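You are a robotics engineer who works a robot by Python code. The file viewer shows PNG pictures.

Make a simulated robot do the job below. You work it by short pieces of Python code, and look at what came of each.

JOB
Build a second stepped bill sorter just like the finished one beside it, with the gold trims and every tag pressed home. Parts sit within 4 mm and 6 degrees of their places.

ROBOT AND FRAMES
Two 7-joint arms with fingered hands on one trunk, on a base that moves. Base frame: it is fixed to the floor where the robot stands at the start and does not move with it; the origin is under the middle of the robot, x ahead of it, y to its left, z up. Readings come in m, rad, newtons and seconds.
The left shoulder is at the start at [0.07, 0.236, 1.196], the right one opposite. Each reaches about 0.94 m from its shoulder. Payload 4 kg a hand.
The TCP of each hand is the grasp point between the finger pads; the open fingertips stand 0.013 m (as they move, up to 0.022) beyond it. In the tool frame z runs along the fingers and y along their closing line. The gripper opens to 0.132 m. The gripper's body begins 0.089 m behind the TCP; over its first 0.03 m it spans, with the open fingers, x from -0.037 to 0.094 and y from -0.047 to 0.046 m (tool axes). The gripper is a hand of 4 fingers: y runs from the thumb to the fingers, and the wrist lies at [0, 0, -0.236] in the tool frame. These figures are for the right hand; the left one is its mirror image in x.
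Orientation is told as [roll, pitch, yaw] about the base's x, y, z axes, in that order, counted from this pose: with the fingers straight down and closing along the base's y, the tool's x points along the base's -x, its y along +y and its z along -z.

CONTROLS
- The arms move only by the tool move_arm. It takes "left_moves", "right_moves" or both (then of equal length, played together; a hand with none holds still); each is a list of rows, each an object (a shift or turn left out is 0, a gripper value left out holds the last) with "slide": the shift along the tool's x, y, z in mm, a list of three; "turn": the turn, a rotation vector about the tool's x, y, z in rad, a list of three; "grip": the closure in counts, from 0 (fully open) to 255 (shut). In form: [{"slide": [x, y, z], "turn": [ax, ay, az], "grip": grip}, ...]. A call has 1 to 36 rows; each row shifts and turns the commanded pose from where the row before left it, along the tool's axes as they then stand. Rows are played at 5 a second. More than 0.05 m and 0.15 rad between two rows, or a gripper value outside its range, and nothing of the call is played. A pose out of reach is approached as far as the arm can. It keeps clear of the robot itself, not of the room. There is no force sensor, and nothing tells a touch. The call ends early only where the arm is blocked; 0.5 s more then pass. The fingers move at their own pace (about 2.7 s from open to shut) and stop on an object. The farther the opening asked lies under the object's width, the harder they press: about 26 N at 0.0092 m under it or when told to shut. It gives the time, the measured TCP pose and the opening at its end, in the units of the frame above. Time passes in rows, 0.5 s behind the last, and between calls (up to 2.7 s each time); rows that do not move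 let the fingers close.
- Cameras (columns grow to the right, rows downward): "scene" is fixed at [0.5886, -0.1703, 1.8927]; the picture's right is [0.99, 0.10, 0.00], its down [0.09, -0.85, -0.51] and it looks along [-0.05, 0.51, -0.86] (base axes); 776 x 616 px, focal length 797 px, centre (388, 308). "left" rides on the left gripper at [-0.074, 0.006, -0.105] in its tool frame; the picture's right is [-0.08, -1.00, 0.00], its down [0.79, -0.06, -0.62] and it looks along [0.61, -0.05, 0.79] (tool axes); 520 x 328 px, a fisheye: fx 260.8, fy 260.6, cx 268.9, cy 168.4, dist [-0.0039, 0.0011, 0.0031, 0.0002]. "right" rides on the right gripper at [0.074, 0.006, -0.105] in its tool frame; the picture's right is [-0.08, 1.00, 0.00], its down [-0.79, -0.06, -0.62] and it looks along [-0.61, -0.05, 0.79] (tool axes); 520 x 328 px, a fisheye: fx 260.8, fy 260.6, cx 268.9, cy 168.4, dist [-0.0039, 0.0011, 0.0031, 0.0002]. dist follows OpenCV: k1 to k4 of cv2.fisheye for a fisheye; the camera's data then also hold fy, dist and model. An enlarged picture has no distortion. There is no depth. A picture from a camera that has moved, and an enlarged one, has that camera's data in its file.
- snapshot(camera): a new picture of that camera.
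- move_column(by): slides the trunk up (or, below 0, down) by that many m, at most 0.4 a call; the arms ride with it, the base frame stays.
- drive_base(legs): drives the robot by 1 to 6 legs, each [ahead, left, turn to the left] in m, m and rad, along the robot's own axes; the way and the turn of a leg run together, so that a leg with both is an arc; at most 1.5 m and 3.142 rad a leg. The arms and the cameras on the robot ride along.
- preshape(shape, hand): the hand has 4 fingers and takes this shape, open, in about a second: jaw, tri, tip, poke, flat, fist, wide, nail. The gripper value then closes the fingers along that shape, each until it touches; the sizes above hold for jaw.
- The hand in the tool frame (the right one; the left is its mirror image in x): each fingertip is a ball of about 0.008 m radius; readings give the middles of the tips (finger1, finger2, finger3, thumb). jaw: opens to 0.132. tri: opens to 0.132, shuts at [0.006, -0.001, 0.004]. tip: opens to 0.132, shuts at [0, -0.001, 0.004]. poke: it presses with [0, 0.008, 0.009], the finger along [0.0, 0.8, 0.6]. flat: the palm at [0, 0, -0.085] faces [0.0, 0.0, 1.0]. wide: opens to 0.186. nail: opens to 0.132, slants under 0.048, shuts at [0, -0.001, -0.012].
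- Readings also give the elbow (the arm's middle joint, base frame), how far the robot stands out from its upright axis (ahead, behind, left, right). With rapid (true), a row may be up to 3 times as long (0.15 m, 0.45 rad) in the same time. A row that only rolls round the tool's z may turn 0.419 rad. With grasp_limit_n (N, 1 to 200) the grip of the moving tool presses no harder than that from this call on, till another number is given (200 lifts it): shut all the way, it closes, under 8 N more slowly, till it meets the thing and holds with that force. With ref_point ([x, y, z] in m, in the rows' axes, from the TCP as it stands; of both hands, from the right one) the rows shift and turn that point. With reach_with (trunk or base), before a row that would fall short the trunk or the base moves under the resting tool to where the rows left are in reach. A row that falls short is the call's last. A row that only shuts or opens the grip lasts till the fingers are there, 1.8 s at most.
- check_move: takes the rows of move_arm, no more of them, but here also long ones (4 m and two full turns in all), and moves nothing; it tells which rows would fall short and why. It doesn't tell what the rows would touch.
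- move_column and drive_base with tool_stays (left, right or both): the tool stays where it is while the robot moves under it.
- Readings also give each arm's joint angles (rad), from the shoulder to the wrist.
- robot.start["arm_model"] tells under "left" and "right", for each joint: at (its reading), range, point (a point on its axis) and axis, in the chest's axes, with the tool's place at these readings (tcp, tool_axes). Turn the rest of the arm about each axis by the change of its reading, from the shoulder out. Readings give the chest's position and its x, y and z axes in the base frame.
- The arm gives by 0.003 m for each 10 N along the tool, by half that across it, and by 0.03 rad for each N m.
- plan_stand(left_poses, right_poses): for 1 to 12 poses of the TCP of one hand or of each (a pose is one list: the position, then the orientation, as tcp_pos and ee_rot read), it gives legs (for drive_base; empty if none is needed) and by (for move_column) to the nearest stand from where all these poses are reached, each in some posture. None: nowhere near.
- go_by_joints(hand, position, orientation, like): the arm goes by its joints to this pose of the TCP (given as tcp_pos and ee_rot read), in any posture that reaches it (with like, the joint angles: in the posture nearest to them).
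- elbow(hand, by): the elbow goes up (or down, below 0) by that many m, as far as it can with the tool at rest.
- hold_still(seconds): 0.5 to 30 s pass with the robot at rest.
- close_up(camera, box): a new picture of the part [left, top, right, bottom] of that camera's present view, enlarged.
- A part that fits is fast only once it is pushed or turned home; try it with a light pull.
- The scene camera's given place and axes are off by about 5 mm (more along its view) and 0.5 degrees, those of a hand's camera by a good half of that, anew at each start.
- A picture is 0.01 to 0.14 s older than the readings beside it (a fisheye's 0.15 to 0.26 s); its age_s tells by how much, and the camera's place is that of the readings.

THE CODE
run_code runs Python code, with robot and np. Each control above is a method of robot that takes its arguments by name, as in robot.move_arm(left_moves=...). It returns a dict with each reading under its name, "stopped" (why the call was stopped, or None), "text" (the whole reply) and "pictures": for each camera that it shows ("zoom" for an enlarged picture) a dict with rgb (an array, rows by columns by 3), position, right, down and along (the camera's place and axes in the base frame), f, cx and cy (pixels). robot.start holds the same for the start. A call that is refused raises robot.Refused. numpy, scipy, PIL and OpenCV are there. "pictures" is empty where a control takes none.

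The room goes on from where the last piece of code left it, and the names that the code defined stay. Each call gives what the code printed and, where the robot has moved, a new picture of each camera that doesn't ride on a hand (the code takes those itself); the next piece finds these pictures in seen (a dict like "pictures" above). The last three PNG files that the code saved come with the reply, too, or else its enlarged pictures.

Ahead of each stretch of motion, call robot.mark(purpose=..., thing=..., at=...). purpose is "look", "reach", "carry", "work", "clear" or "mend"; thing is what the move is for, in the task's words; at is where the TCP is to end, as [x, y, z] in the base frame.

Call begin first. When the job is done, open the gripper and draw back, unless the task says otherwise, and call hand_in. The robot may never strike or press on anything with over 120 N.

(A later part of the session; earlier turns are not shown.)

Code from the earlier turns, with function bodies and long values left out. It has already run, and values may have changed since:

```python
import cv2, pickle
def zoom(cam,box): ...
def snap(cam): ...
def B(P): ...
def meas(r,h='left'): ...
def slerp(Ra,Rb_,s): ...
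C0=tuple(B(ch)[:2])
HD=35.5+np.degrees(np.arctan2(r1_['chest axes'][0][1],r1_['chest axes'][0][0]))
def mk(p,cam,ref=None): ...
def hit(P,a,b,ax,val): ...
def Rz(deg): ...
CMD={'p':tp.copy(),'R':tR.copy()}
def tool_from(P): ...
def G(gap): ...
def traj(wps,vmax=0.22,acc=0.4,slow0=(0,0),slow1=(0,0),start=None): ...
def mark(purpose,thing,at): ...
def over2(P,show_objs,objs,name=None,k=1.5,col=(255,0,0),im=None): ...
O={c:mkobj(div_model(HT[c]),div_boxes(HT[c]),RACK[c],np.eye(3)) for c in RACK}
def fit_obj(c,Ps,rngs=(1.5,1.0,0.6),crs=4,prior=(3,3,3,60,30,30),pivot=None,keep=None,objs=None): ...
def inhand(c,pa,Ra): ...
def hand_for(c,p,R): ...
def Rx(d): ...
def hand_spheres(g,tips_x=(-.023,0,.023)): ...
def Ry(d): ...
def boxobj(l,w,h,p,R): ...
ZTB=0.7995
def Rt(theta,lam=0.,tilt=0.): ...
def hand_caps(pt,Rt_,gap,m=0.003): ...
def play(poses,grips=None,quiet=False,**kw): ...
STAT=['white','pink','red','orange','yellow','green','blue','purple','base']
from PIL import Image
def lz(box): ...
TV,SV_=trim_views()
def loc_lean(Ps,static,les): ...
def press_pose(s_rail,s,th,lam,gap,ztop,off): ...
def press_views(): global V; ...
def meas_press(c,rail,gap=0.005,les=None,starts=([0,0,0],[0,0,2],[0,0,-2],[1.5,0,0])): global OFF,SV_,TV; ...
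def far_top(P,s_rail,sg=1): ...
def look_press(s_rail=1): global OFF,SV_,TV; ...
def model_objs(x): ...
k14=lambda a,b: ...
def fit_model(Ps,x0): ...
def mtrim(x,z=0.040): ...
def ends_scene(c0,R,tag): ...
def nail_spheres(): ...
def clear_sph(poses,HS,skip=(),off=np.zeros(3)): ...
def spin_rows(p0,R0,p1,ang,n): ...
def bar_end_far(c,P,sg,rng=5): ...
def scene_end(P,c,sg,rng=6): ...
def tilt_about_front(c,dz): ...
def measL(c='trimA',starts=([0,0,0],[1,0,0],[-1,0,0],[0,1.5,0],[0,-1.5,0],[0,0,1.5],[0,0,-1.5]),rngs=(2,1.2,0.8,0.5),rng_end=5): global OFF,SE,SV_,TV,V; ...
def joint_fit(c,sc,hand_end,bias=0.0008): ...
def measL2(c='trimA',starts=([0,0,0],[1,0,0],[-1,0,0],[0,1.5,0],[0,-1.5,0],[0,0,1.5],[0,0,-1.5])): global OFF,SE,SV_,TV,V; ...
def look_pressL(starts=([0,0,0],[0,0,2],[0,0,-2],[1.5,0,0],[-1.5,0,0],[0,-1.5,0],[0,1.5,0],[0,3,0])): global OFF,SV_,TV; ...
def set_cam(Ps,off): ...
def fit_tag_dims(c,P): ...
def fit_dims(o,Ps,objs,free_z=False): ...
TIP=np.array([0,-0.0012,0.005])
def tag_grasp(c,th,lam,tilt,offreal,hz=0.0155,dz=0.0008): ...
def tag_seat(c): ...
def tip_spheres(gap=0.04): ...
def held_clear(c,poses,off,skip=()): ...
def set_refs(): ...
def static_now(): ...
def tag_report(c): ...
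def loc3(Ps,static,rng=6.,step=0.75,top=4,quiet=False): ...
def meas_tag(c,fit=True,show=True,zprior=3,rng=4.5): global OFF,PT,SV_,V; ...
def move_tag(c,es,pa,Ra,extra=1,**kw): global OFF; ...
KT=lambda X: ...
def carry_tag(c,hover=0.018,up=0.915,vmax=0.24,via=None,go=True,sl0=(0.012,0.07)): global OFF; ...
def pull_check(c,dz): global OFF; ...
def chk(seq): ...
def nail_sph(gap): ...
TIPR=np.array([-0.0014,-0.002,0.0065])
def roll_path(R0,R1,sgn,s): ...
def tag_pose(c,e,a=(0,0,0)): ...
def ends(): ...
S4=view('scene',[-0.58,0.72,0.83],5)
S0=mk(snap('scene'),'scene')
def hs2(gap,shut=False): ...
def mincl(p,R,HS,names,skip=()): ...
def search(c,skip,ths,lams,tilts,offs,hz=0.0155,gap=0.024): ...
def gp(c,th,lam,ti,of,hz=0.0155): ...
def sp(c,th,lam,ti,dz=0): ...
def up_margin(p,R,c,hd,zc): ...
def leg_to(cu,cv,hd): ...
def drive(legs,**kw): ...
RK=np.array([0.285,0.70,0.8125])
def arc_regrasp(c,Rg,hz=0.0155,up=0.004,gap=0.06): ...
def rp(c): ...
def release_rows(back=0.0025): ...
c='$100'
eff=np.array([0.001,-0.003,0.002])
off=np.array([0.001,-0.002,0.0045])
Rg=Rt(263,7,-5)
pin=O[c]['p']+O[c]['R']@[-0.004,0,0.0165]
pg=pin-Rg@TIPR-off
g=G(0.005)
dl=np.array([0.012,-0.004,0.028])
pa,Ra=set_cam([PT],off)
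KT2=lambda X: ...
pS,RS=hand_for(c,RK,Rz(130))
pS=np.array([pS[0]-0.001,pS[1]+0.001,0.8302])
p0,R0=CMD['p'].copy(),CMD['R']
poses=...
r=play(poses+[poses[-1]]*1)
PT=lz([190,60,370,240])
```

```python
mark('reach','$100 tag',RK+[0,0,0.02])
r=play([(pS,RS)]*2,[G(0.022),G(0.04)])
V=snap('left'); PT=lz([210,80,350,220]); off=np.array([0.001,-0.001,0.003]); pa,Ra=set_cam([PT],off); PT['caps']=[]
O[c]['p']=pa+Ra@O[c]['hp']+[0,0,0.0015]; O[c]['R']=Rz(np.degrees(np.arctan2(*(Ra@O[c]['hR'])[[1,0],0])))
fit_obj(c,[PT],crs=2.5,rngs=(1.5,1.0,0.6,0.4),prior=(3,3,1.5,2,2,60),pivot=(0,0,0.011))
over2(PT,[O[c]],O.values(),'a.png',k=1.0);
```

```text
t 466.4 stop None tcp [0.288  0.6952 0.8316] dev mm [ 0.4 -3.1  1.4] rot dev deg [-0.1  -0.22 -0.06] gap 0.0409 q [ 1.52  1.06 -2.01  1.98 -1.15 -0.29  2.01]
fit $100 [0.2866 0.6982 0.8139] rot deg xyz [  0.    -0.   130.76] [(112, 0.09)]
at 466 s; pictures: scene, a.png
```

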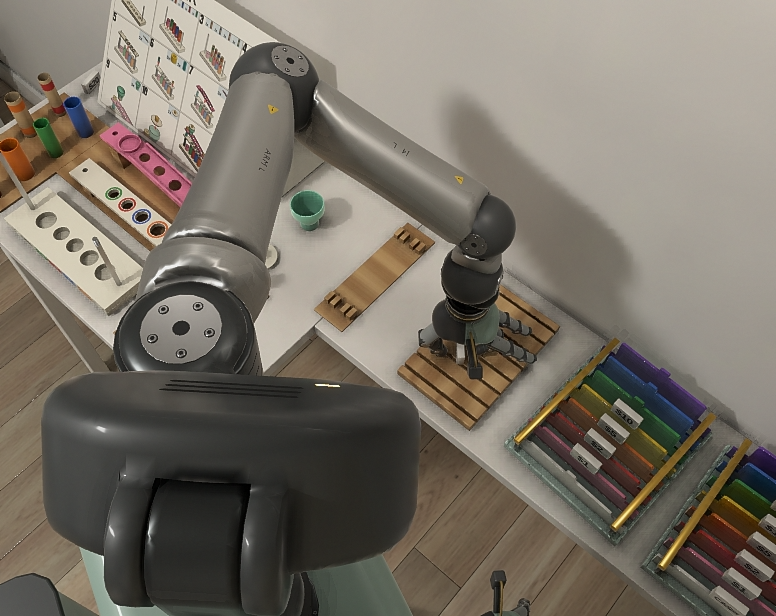

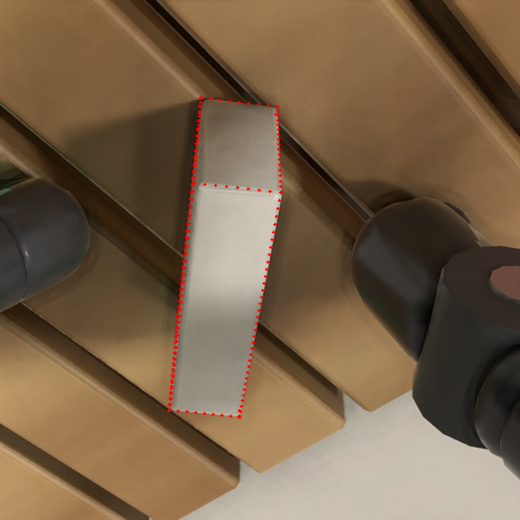

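```python
O[c]['p']=O[c]['p']+[-0.0005,0.001,-0.0005]
Rg=Rt(220.6,-1.5,-14)
poses,pg=arc_regrasp(c,Rg)
print(len(poses),clear_sph(poses[2:],hs2(0.058),off=off+[0,0,-0.002]),chk(poses))
g=G(0.058)
r=play(poses+[poses[-1]]*2,[g]*(len(poses)+2))
V=snap('left'); PT=lz([215,85,335,205]); pa,Ra=set_cam([PT],off); PT['caps']=[]
fit_obj(c,[PT],crs=4,rngs=(1.2,0.7,0.4),prior=(3,3,3,3,3,30),pivot=(0,0,0.015))
e=rp(c); over2(PT,[O[c]],O.values(),'a.png',k=1.2);
```

```text
13 {'bars': 7.7, '$100': 4.9, 'shelf': 7.7} every row is in reach
t 469.9 stop None tcp [0.2848 0.6958 0.835 ] dev mm [-1.4 -2.9  2.4] rot dev deg [-0.13 -0.01 -0.05] gap 0.0579 q [ 1.57  1.28 -2.1   2.06 -0.83 -0.27  0.16]
fit $100 [0.2862 0.7007 0.813 ] rot deg xyz [ -0.01  -0.   130.62] [(90, 0.05)]
real pinch in tag [-1.2  1.1 15.9]
at 470 s; pictures: scene, a.png
```

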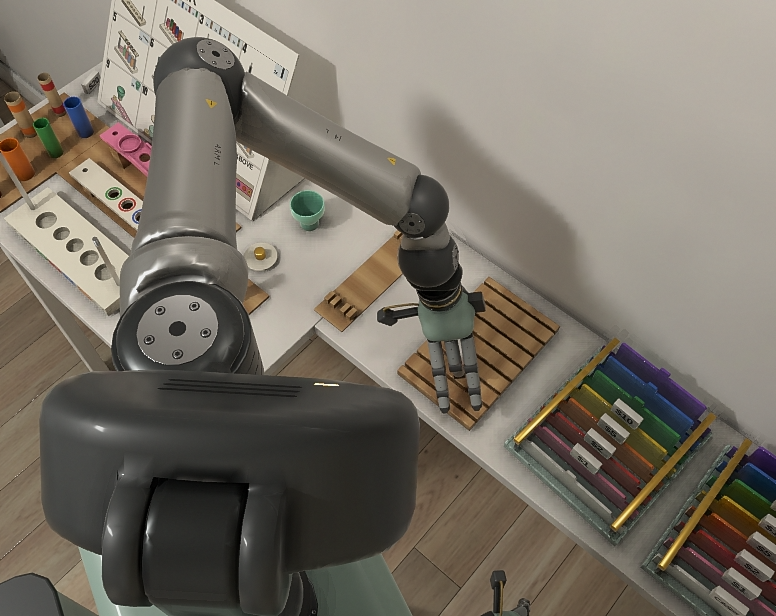

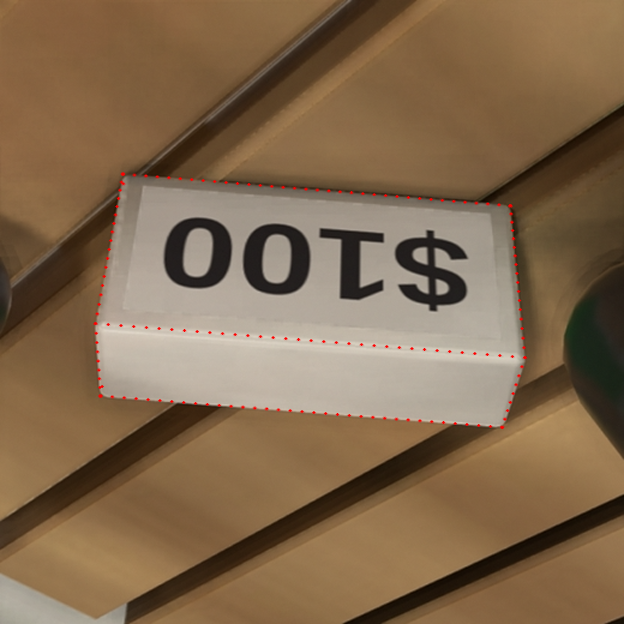

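```python
p1=CMD['p']-O[c]['R']@np.array([e[0]*0.7,e[1],0])*1e-3
r=play([(p1,Rg)]*4,[g,255,255,255],grasp_limit_n=24); print(r['left_fingertips'])
V=snap('left'); PT=lz([215,85,335,205]); pa,Ra=set_cam([PT],off); PT['caps']=[]
fit_obj(c,[PT],crs=4,rngs=(1.2,0.7,0.4),prior=(3,3,3,40,30,30),pivot=(0,0,0.015),keep=KT); inhand(c,pa,Ra); rp(c)
over2(PT,[O[c]],O.values(),'a.png',k=1.2)
OFFS=np.array([0.0005,0.0012,0.0038])
pt,R_=tag_pose(c,(0,0,18)); ph,Rh=hand_for(c,pt,R_); ph=ph-OFFS
p0,R0=CMD['p'],CMD['R']
poses,fr=traj([(p0+[0.005,0.005,0.08],R0,0.05),(ph+[-0.03,-0.012,0.03],Rh,0.03),(ph,Rh)],vmax=0.24,slow0=(0.012,0.07),slow1=(0.015,0.06))
print(len(poses),clear_sph(poses[2:],hs2(0.04,True),skip=[c],off=OFFS),held_clear(c,poses[2:],OFFS),chk(poses+[(ph-[0,0,0.026],Rh)]))
```

```text
t 472.2 stop None tcp [0.2863 0.6961 0.836 ] dev mm [-0.1 -3.9  3.4] rot dev deg [-0.13 -0.01 -0.05] gap 0.037 q [ 1.57  1.28 -2.1   2.06 -0.83 -0.26  0.16]
[[-0.0226, 0.0888, -0.001], [-0.0005, 0.0245, 0.0036], [0.0232, 0.086, 0.0006], [0.0001, -0.0297, 0.0031]]
fit $100 [0.2864 0.7008 0.8141] rot deg xyz [ -0.71   0.46 130.75] [(68, 0.05)]
pinch in part [-2.2 -0.9 17.1] rel rot [-8.84 11.5  89.35]
real pinch in tag [-0.5  0.  14.8]
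12 {} {'purple': 8.7} every row is in reach
at 472 s; pictures: scene, a.png
```

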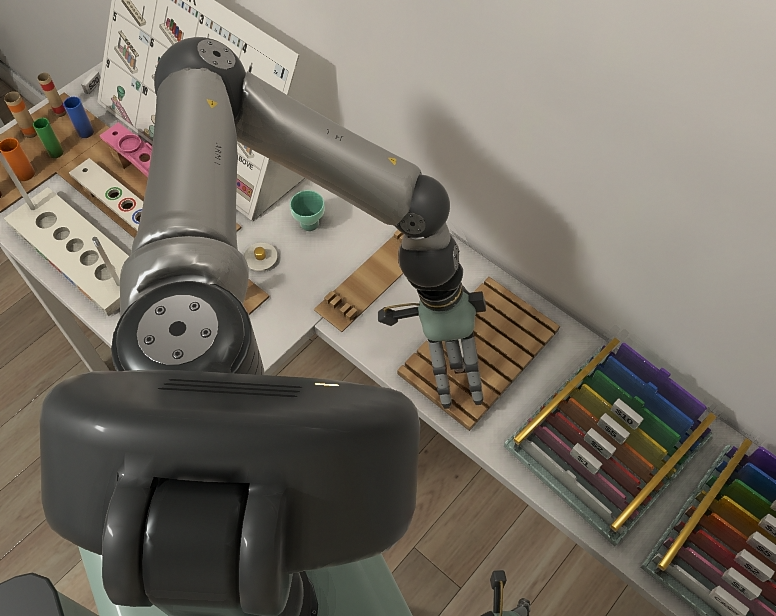

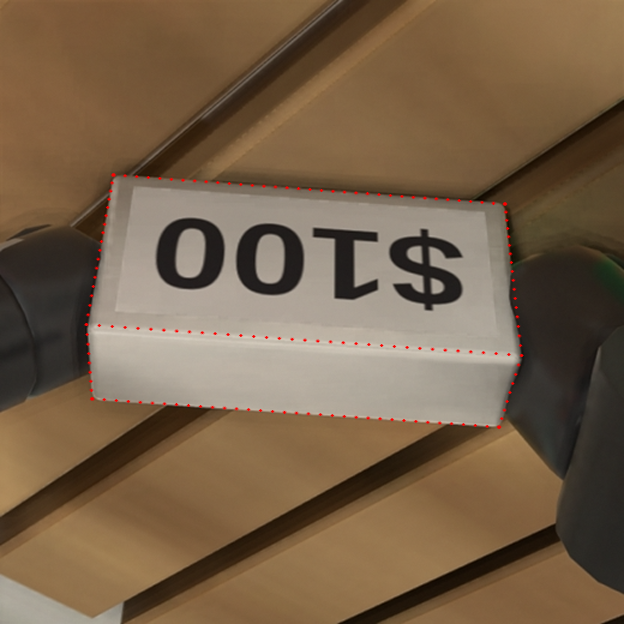

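```python
mark('carry','$100 tag',ph-[0,0,0.018])
r=play(poses+[poses[-1]]*2); OFF=OFFS.copy(); print(B(np.array(r['left_elbow'])))
pa,Ra=meas_tag(c,rng=6); print(OFF)
```

```text
t 475.2 stop None tcp [0.5412 0.8295 0.9194] dev mm [-0.9 -1.7  3.2] rot dev deg [0.01 0.08 0.02] gap 0.0367 q [ 1.64  0.39 -1.9   1.38 -1.21 -0.1   1.29]
[0.2698 0.6691 1.3035]
loc [(369, [-0.6, 1.3, 4.2]), (367, [-0.6, 1.3, 4.1]), (293, [-1.9, 1.4, 3.9]), (282, [1.0, 1.2, 4.1])] n 586 med 0.11 deg [-0.21  0.13  0.  ]
fit $100 [0.5392 0.8328 0.8989] rot deg xyz [  0.33   0.1  175.82] [(58, 0.06)]
pinch in part [-2.1 -0.7 17. ] rel rot [-12.63   2.3   90.13]
$100 rel. seat mm [-1.06  0.13 18.44] deg [-0.06  0.1  -0.04]
[-0.0006  0.0013  0.0042]
at 475 s; pictures: scene, a.png
```

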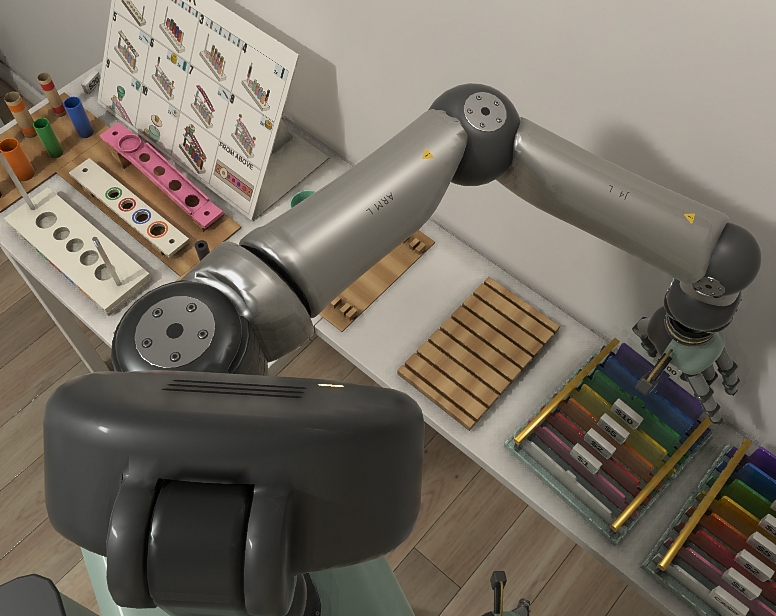

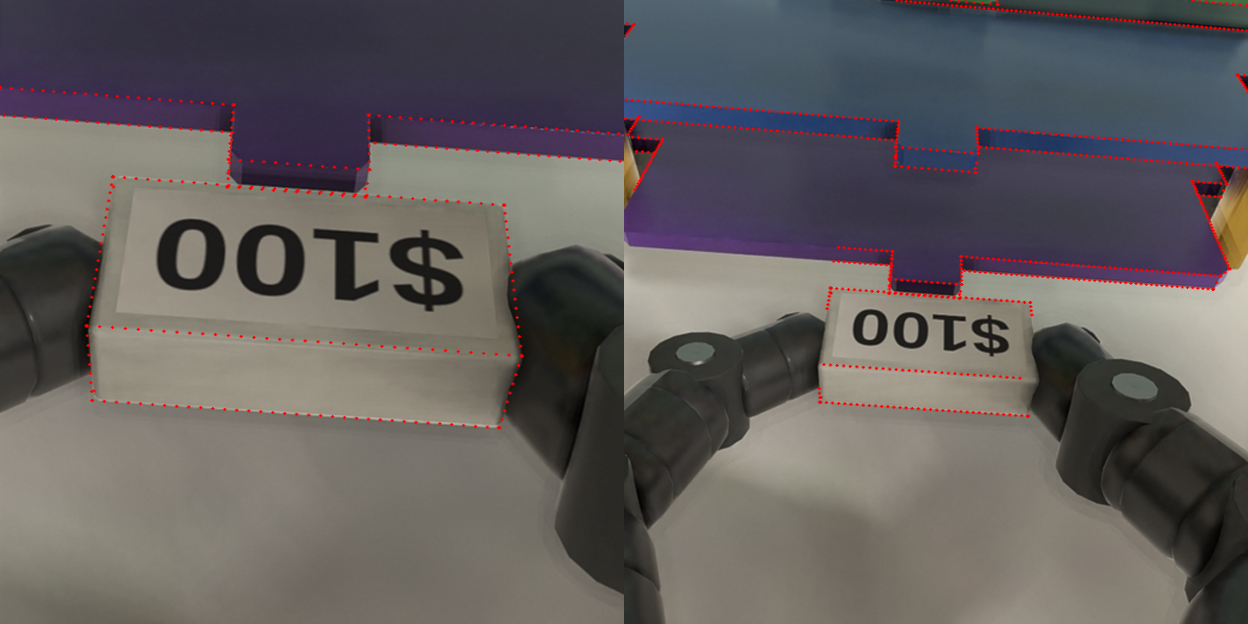

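```python
r=move_tag(c,[(0,0.2,15),(0.1,0.2,12.2)],pa,Ra,extra=2)
pa,Ra=meas_tag(c,rng=3); print(OFF)
```

```text
clear {}
t 476.0 stop None tcp [0.5421 0.8285 0.9126] dev mm [-1.2 -2.6  2.6] rot dev deg [ 0.06 -0.14 -0.1 ] gap 0.0367 q [ 1.63  0.39 -1.9   1.37 -1.2  -0.1   1.29]
loc [(338, [-1.0, 0.3, 3.7]), (330, [-1.0, 0.4, 3.5]), (268, [0.3, 0.3, 3.4]), (257, [-2.8, 0.6, 3.4])] n 554 med 0.12 deg [-0.07 -0.01  0.02]
fit $100 [0.54   0.8318 0.8922] rot deg xyz [  0.09   0.19 175.82] [(63, 0.06)]
pinch in part [-2.2 -0.8 17. ] rel rot [-12.83   2.09  90.06]
$100 rel. seat mm [-0.22 -0.7  11.69] deg [-0.3   0.2  -0.04]
[-0.001   0.0003  0.0037]
at 476 s; pictures: scene, a.png
```

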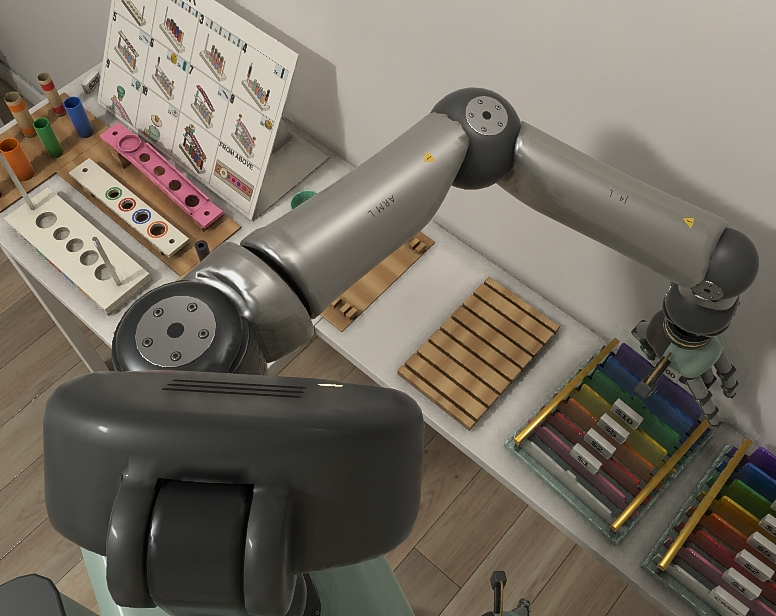

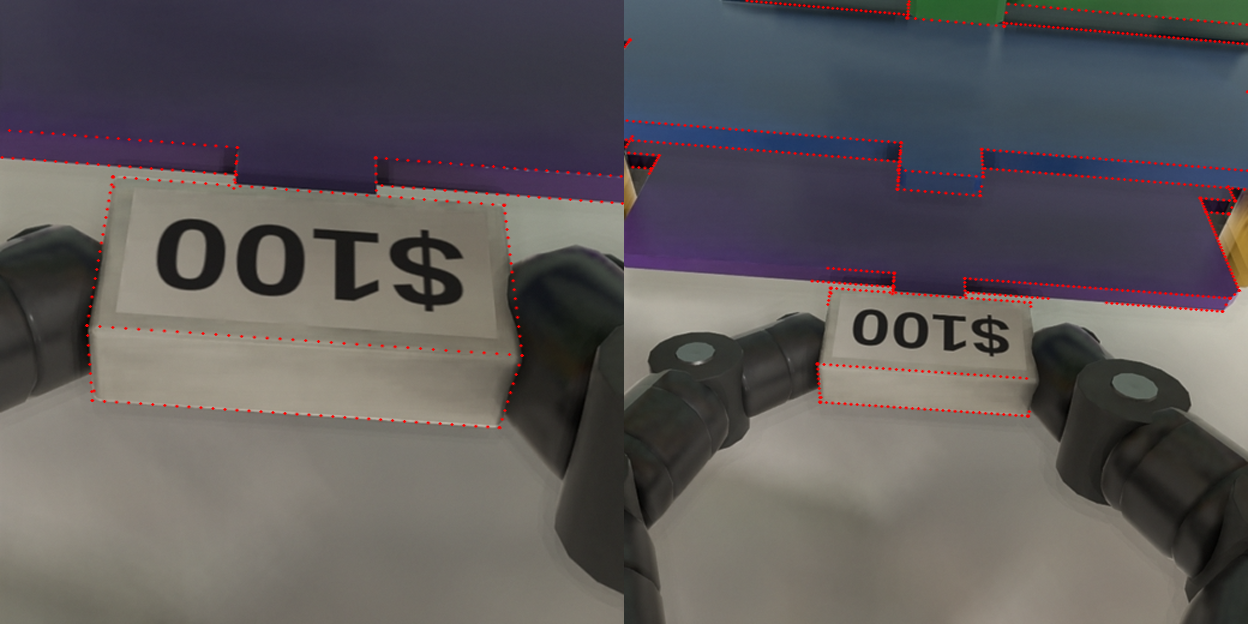

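```python
mark('work','$100 tag onto the purple tab',hand_for(c,*tag_pose(c,(0,0,0)))[0]-OFF)
r=move_tag(c,[(0,0.4,11.2),(0,0.4,10),(0,0.3,8.5),(0,0.2,6.5)],pa,Ra,extra=2)
pa,Ra=meas_tag(c,rng=4.5); print(OFF)
```

```text
clear {}
t 477.3 stop None tcp [0.5425 0.8271 0.9071] dev mm [-1.1 -5.   2.3] rot dev deg [ 0.05  0.23 -0.02] gap 0.0374 q [ 1.62  0.38 -1.9   1.35 -1.2  -0.1   1.28]
loc [(312, [-0.5, -0.3, 3.8]), (310, [-0.5, -0.3, 3.8]), (249, [1.0, -0.4, 3.9]), (246, [-2.0, -0.2, 3.8])] n 556 med 0.15 deg [ 0.1   0.19 -0.09]
fit $100 [0.541  0.8317 0.8874] rot deg xyz [  0.39  -0.71 175.41] [(65, 0.07)]
pinch in part [-1.7 -1.1 16.8] rel rot [-11.78   1.92  89.84]
$100 rel. seat mm [ 0.72 -0.71  6.89] deg [-0.   -0.71 -0.45]
[-0.0005 -0.0003  0.0038]
at 477 s; pictures: scene, a.png
```

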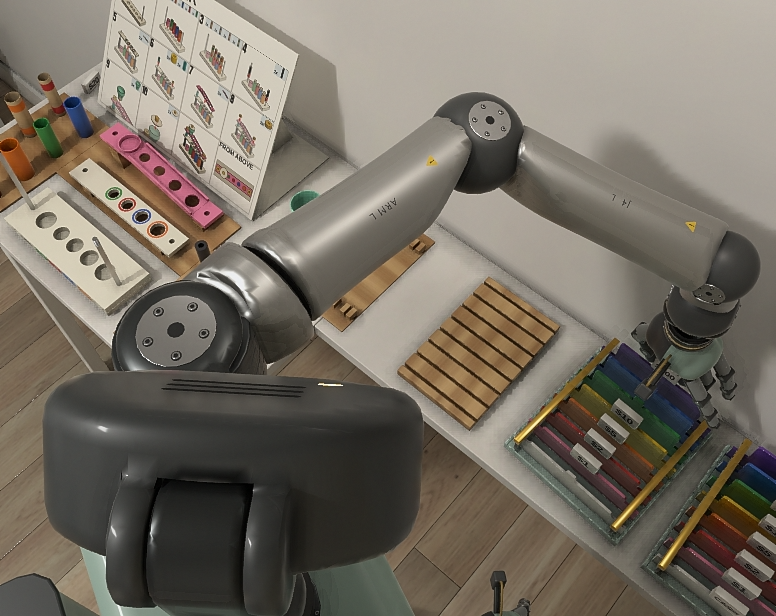

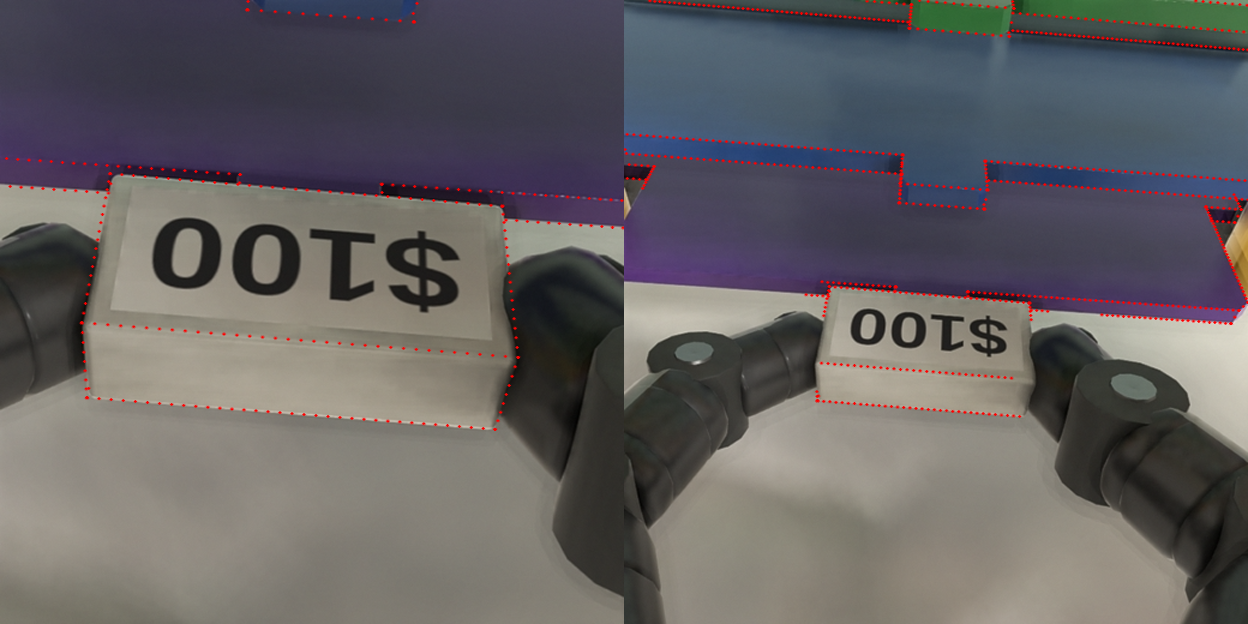

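```python
OFF0=OFF.copy()
r=move_tag(c,[(0.3,0,4),(0.2,0.1,1),(0.2,0.1,-2),(0.2,0.1,-5),(0.2,0.1,-7.5)],pa,Ra,extra=2)
OFF=OFF0+[0,0,0.006]
pa,Ra=meas_tag(c,rng=4.5); print(OFF)
```

```text
clear {'purple': 1.1}
t 479.0 stop None tcp [0.5419 0.8307 0.8993] dev mm [-1.  -2.2  8.9] rot dev deg [ 0.26 -0.03  0.06] gap 0.0368 q [ 1.6   0.38 -1.9   1.33 -1.17 -0.11  1.27]
loc [(210, [-0.9, 1.1, 10.0]), (204, [-1.6, 1.3, 9.6]), (175, [-3.0, 1.4, 9.6]), (164, [1.0, 1.1, 9.7])] n 421 med 0.17 deg [ 0.13 -0.05  0.07]
fit $100 [0.5404 0.8339 0.8806] rot deg xyz [  0.24   0.21 176.11] [(69, 0.06)]
pinch in part [-1.5 -1.1 15.3] rel rot [-12.72   2.63  89.7 ]
$100 rel. seat mm [0.05 1.49 0.15] deg [-0.15  0.21  0.24]
[-0.0009  0.0011  0.01  ]
at 479 s; pictures: scene, a.png
```

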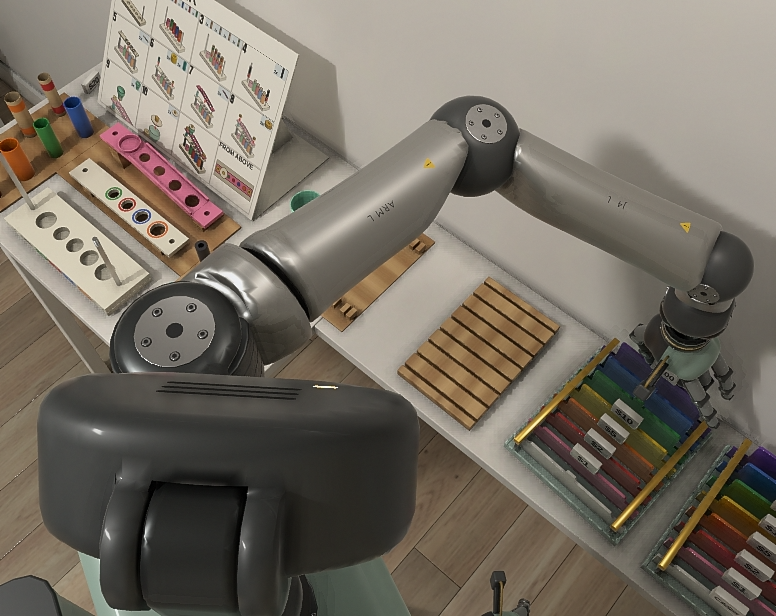

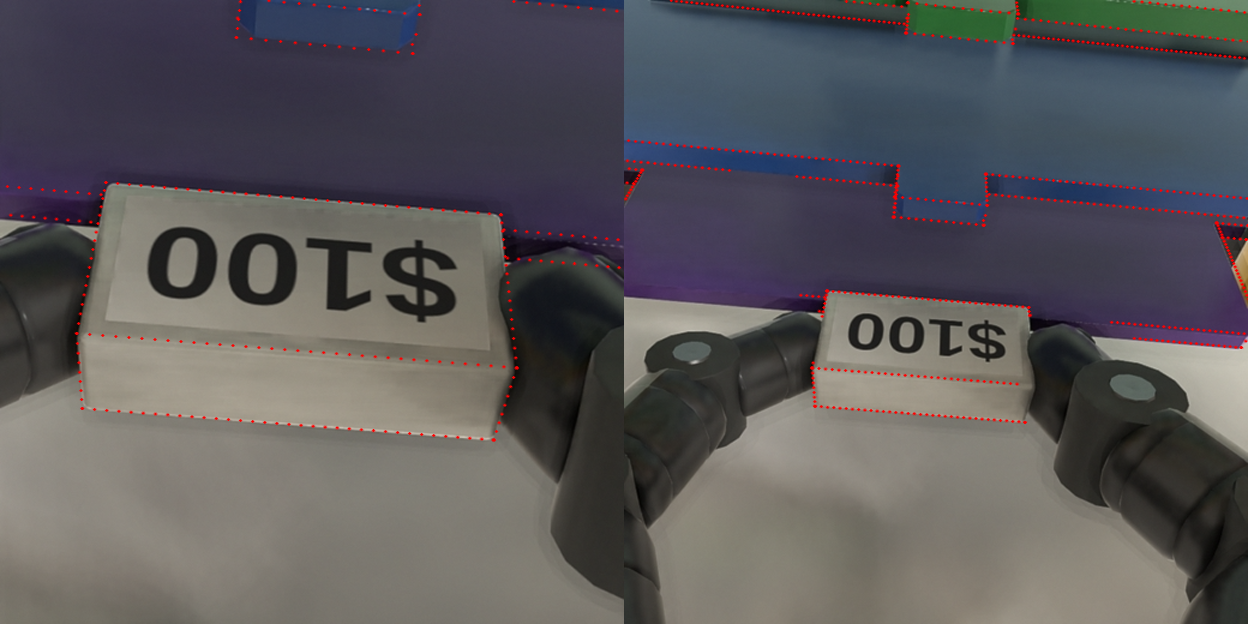

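```python
A0=zoom('left',[150,100,400,200])['rgb']
p0,R0=CMD['p'].copy(),CMD['R']
mark('work','$100 tag (light pull check)',p0+[0,0,0.0105])
r=play([(p0+np.array([0,dv,dz])*1e-3,R0) for dv,dz in ((-0.8,4),(-1,8),(-1,10.5),(-1,10.5),(-1,10.5))])
OFF=OFF0+[0,0,-0.001]
A1=zoom('left',[150,100,400,200])['rgb']
d='purple'; STAT_=STAT; STAT=[k for k in STAT_ if k!=d]
pa,Ra=meas_tag(c,rng=4.5); STAT=STAT_; print(OFF,OFF0)
pk=(O[d]['p'].copy(),O[d]['R'].copy())
for P in SV_+[PT]: P['caps']=hand_caps(*tool_from(P),0.04,0.002)
fit_obj(d,SV_+[PT],rngs=(1.3,0.9,0.5),crs=0,prior=(0.3,0.2,3,10,3,3),pivot=(0,0,0.005),keep=lambda X:X[:,2]>0.02)
print('divider moved',(O[d]['p']-pk[0])*1e3); tag_report(c); O[d]['p'],O[d]['R']=pk
n=A0.shape[0]; Image.fromarray(np.vstack([cv2.resize(a[n//4:3*n//4],None,fx=2.2,fy=2.2) for a in (A0,A1)])).save('b.png')
```

```text
t 480.3 stop None tcp [0.5424 0.8277 0.902 ] dev mm [-0.6 -4.2  1.1] rot dev deg [-0.07  0.16 -0.01] gap 0.0371 q [ 1.6   0.39 -1.9   1.35 -1.19 -0.11  1.28]
loc [(276, [-0.1, -0.3, 2.3]), (274, [-0.0, -0.3, 2.2]), (229, [1.3, -0.4, 2.3]), (222, [-1.5, -0.1, 2.2])] n 451 med 0.13 deg [-0.31  0.14 -0.08]
fit $100 [0.5412 0.8318 0.8819] rot deg xyz [ -0.23  -0.37 175.9 ] [(69, 0.03)]
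pinch in part [-1.4 -1.  16.9] rel rot [-11.72   1.97  89.69]
$100 rel. seat mm [ 1.   -0.6   1.34] deg [-0.62 -0.36  0.04]
[-0.0001 -0.0003  0.0023] [-0.0005 -0.0003  0.0038]
fit purple [0.5402 0.8319 0.8028] rot deg xyz [-0.32  0.08 -4.25] [(25, 0.03), (39, 0.13), (6, 0.24), (1, 0.18)]
divider moved [-0.0395  0.0047  0.2507]
$100 rel. seat mm [ 0.92 -0.5   1.09] deg [-0.55 -0.28  0.15]
at 480 s; pictures: scene, a.png, b.png
```

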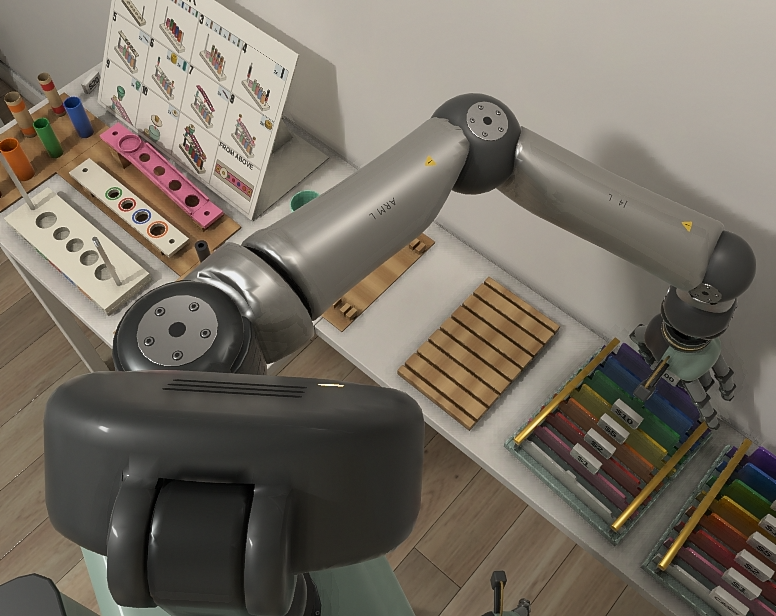

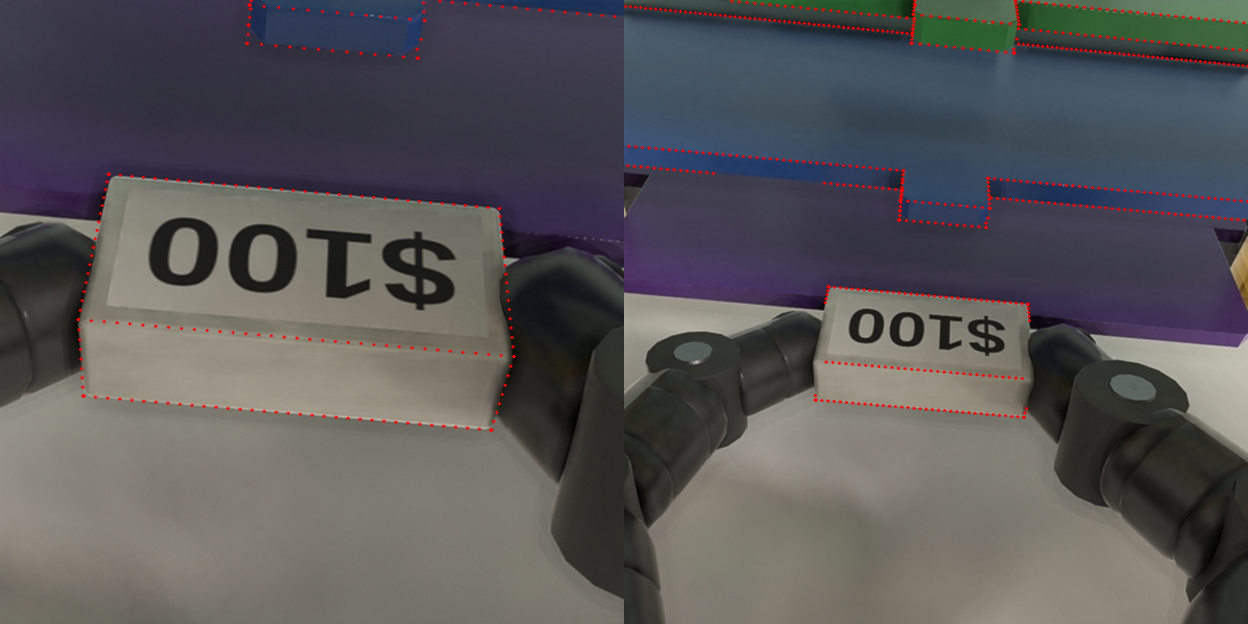

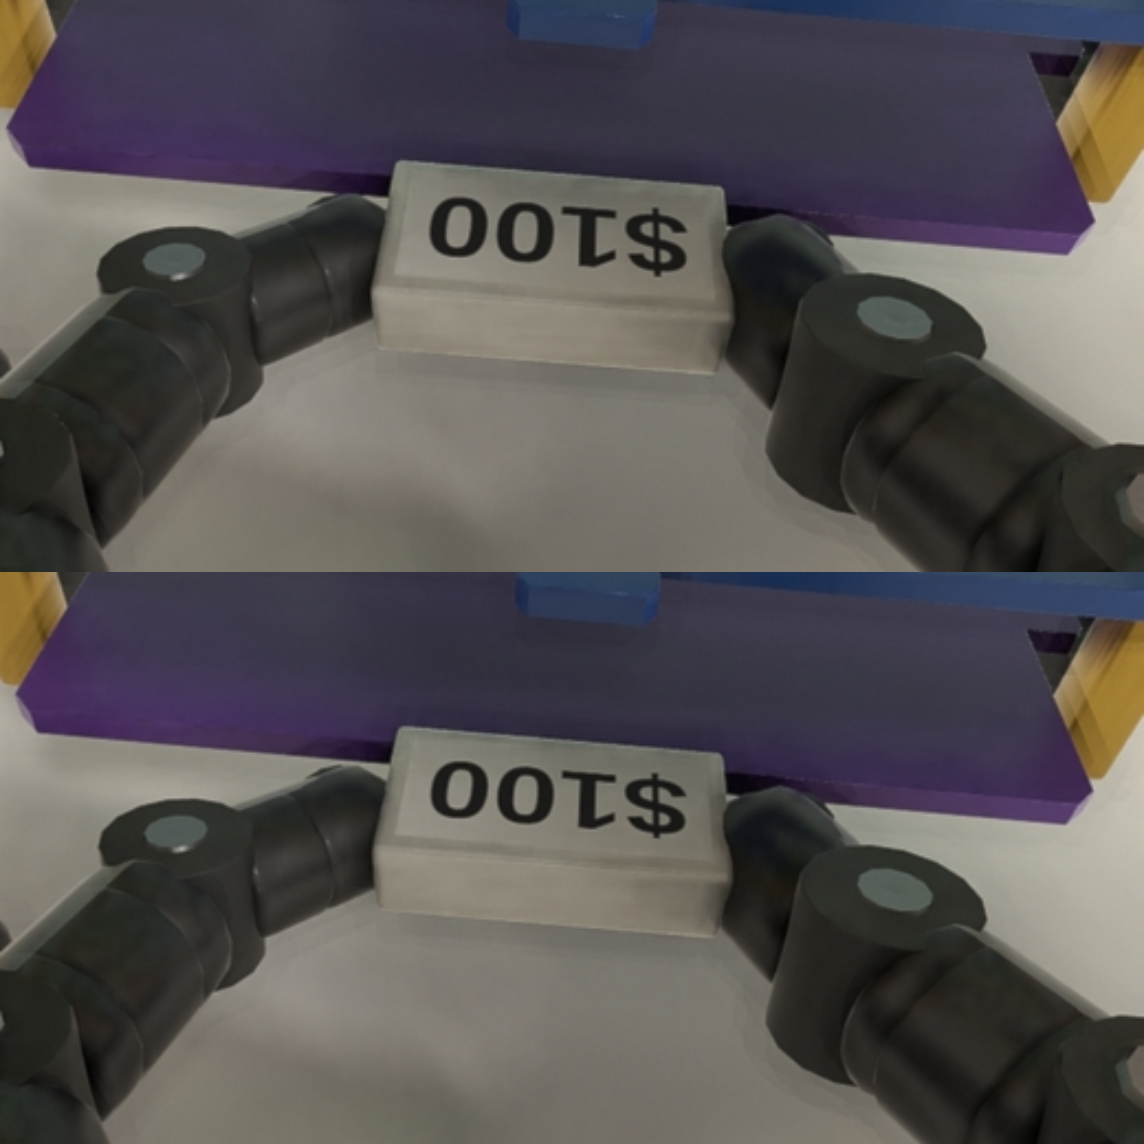

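```python
p0,R0=CMD['p'].copy(),CMD['R']
r=play([(p0+[0,0.0004,0.002],R0)]*3)
A2=zoom('left',[150,100,400,200])['rgb']
STAT_=STAT; STAT=[k for k in STAT_ if k!=d]
pa,Ra=meas_tag(c,rng=3); STAT=STAT_; print(OFF,OFF0)
for P in SV_+[PT]: P['caps']=hand_caps(*tool_from(P),0.04,0.002)
O[d]['p']=pk[0]+[0,0,0.0015]
fit_obj(d,SV_+[PT],rngs=(1.3,0.9,0.5),crs=0,prior=(0.3,0.2,3,10,3,3),pivot=(0,0,0.005),keep=lambda X:X[:,2]>0.02)
print('divider moved',(O[d]['p']-pk[0])*1e3); tag_report(c); O[d]['p'],O[d]['R']=pk
Image.fromarray(np.vstack([cv2.resize(a[n//4:3*n//4],None,fx=2.2,fy=2.2)[:400] for a in (A1,A2)])).save('a.png')
```

```text
t 480.9 stop None tcp [0.5416 0.8294 0.9051] dev mm [-1.3 -2.9  2.2] rot dev deg [-0.07  0.16 -0.01] gap 0.0369 q [ 1.61  0.39 -1.89  1.35 -1.19 -0.1   1.28]
loc [(241, [-0.8, 0.0, 2.9]), (227, [-0.8, -0.0, 2.9]), (195, [-3.3, 0.2, 2.8]), (183, [0.7, -0.1, 2.9])] n 413 med 0.13 deg [-0.08  0.14 -0.01]
fit $100 [0.5405 0.8325 0.8844] rot deg xyz [ -0.57  -0.41 176.11] [(68, 0.06)]
pinch in part [-1.3 -1.1 16.9] rel rot [-11.94   1.62  89.84]
$100 rel. seat mm [0.22 0.02 3.91] deg [-0.96 -0.4   0.25]
[-0.0008  0.      0.0029] [-0.0005 -0.0003  0.0038]
fit purple [0.5401 0.8319 0.8059] rot deg xyz [-0.31  0.04 -4.18] [(28, 0.05), (37, 0.12), (6, 0.21), (2, 0.31)]
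divider moved [-0.1535 -0.0085  3.417 ]
$100 rel. seat mm [0.33 0.17 0.49] deg [-0.88 -0.37  0.29]
at 481 s; pictures: scene, a.png
```

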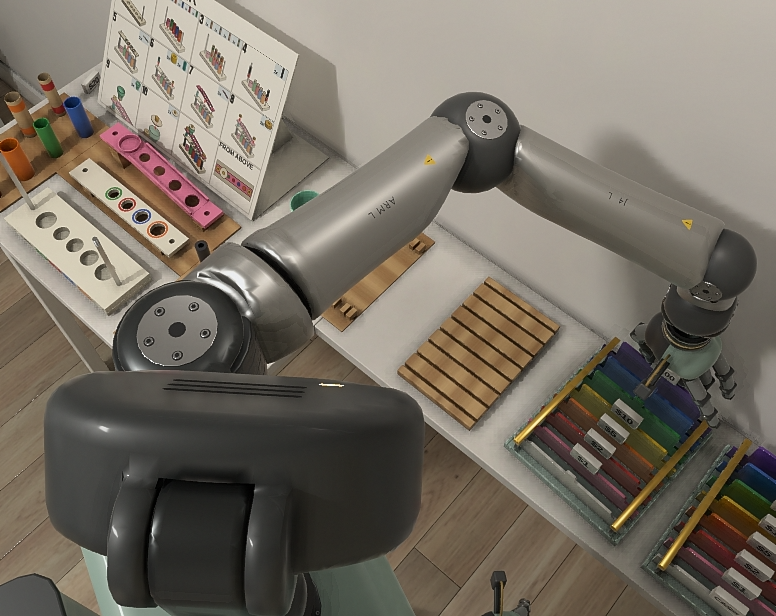

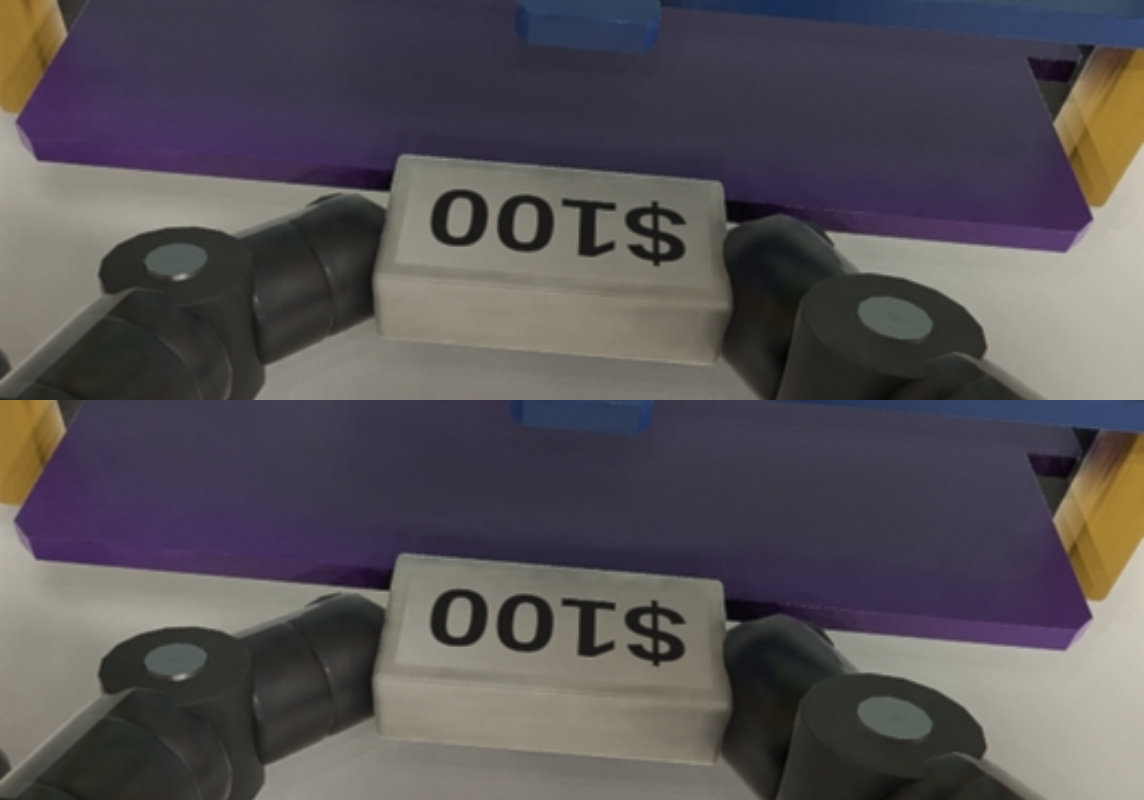

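```python
r=CMD['last']
pr,Rr=meas(r,'right'); HSr=hand_spheres(0.132,(-.023,0,.023)).copy(); HSr[:,0]*=-1
X=HSr[:,:3]@Rr.T+pr; Xb=(X-np.r_[C0,0])@Rz(HD)
print('right hand in body frame: ahead',(Xb[:,0]+HSr[:,3]).max(),'left',(Xb[:,1]+HSr[:,3]).max(),'right',(Xb[:,1]-HSr[:,3]).min(),'z',X[:,2].min(),X[:,2].max(), r['stands out'])
for hd in (45,55,68): print(hd,'max v',((Xb@Rz(hd).T)[:,1]+HSr[:,3]).max())
S5=mk(zoom('scene',[0,60,260,266]),'scene',snap('scene')); Image.fromarray(S5['rgb']).save('a.png')
S6=mk(zoom('scene',[0,200,330,462]),'scene',snap('scene')); Image.fromarray(S6['rgb']).save('b.png')
```

```text
right hand in body frame: ahead 0.38792869508107447 left 0.05415516522900342 right -0.11749486115120433 z 0.5584487094200635 0.7962250602509847 [0.707, 0.288, 0.421, 0.334]
45 max v 0.2802130640710977
55 max v 0.32210945372295374
68 max v 0.3621512866971088
at 481 s; pictures: a.png, b.png
```

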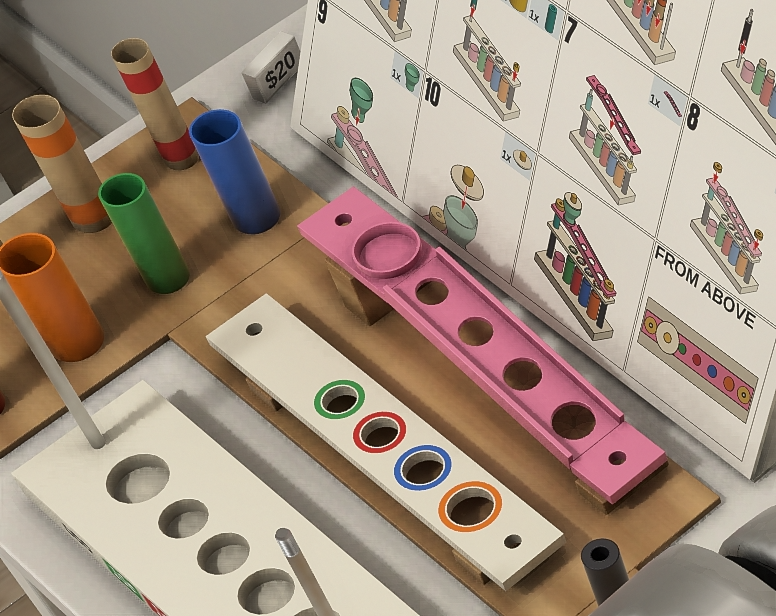

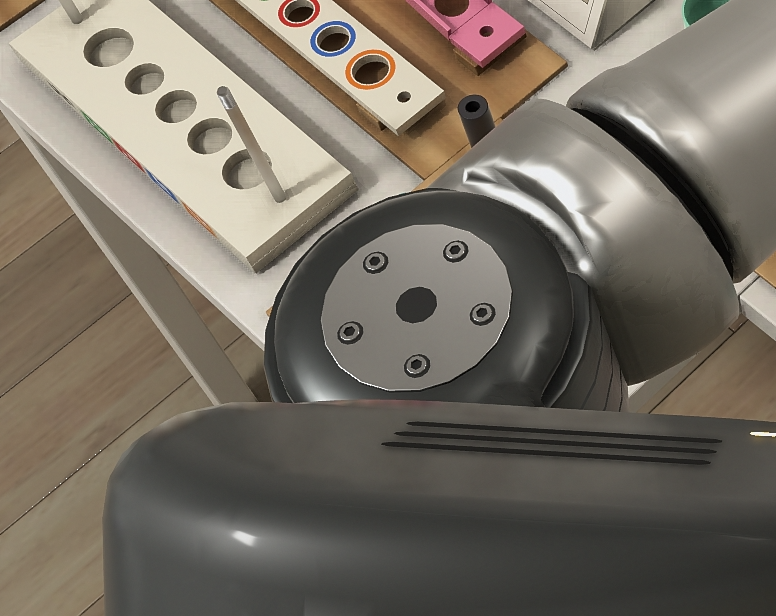

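```python
print('leg feet',hit(S0,104,378,2,0),hit(S0,272,538,2,0))
b=hit(S6,279,197,2,0.825); print('rod',b,hit(S6,222,92,1,b[1]))
b=hit(S5,97,442,2,0.825); print('rod2',b)
for nm,bx,by,tx,ty in (('redroll',180,157,131,52),('orroll',88,220,37,114),('blue',254,218,216,128),('green',163,277,122,190),('orange',75,340,27,255)):
    b=hit(S5,bx,by,2,0.8035); t=hit(S5,tx,ty,1,b[1]); print(nm,np.round(b,3),np.round(t,3))
    O[nm]=boxobj(0.032,0.032,t[2]-ZTB+0.003,np.array([(b[0]+t[0])/2,b[1],ZTB]),np.eye(3))
O['kitL']=boxobj(0.16,0.12,0.11,np.array([-0.565,0.42,ZTB]),np.eye(3))
O['rods']=boxobj(0.26,0.03,0.17,np.array([-0.31,0.43,ZTB]),np.eye(3))
O['pinkbar']=boxobj(0.30,0.16,0.045,np.array([-0.31,0.57,ZTB]),np.eye(3))
O['$20']=boxobj(0.042,0.011,0.022,np.array([-0.607,0.688,ZTB]),Rz(102)); O['$20']['segs']=O['$10']['segs']; O['$20']['smp']=O['$10']['smp']
fit_obj('$20',[S4],crs=0,rngs=(3,2,1,0.6),prior=(6,6,0.1,1,1,150),pivot=(0,0,0.011))
over2(S4,[O['$20']],O.values(),'a.png',k=1);
```

```text
leg feet [-0.5901  0.3921  0.    ] [0.0417 0.3935 0.    ]
rod [-0.1957  0.4306  0.825 ] [-0.1956  0.4306  0.9463]
rod2 [-0.4255  0.4303  0.825 ]
redroll [-0.594  0.603  0.803] [-0.59   0.603  0.892]
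orroll [-0.593  0.533  0.803] [-0.579  0.533  0.901]
blue [-0.518  0.602  0.803] [-0.512  0.602  0.883]
green [-0.521  0.536  0.803] [-0.512  0.536  0.884]
orange [-0.519  0.472  0.803] [-0.514  0.472  0.881]
fit $20 [-0.6063  0.6879  0.7995] rot deg xyz [ -0.    -0.   105.72] [(66, 0.09)]
at 481 s; pictures: a.png
```

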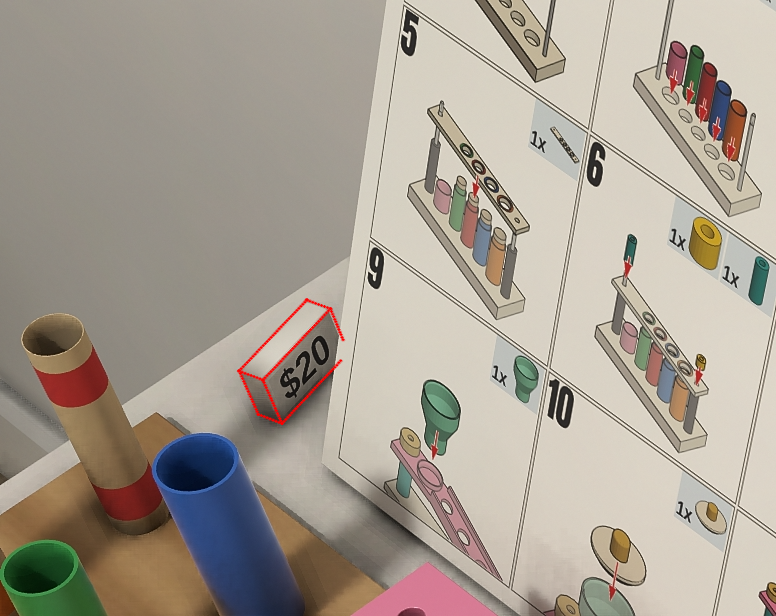

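```python
def cylobj(u,v,r,h):
    bs=[((-r*np.cos(a),-r*np.sin(a),0),(r*np.cos(a),r*np.sin(a),h)) for a in np.radians([12,28,45,62,78])]
    o=boxobj(2*r,2*r,h,np.array([u,v,ZTB]),np.eye(3)); o['boxes']=[(np.array(a),np.array(b)) for a,b in bs]; return o
print('roll dia',np.linalg.norm(hit(S4,22,337,2,0.893)-hit(S4,84,333,2,0.893)),hit(S4,53,335,2,0.893),'blue',np.linalg.norm(hit(S4,153,467,2,0.883)-hit(S4,237,457,2,0.883)))
O['redroll']=cylobj(-0.5915,0.602,0.0125,0.094); O['blue_t']=cylobj(-0.515,0.602,0.016,0.085)
O['blue_']=O['blue_t']; del O['blue_t']
print(O['blue']['p'],O['green']['p'],O['orange']['p'])
```

```text
roll dia 0.021589813720099445 [-0.5906  0.6029  0.893 ] blue 0.02876207437615049
[-0.515   0.6021  0.7995] [-0.5162  0.5361  0.7995] [-0.5164  0.4716  0.7995]
at 481 s; pictures: none, as the robot has not moved
```

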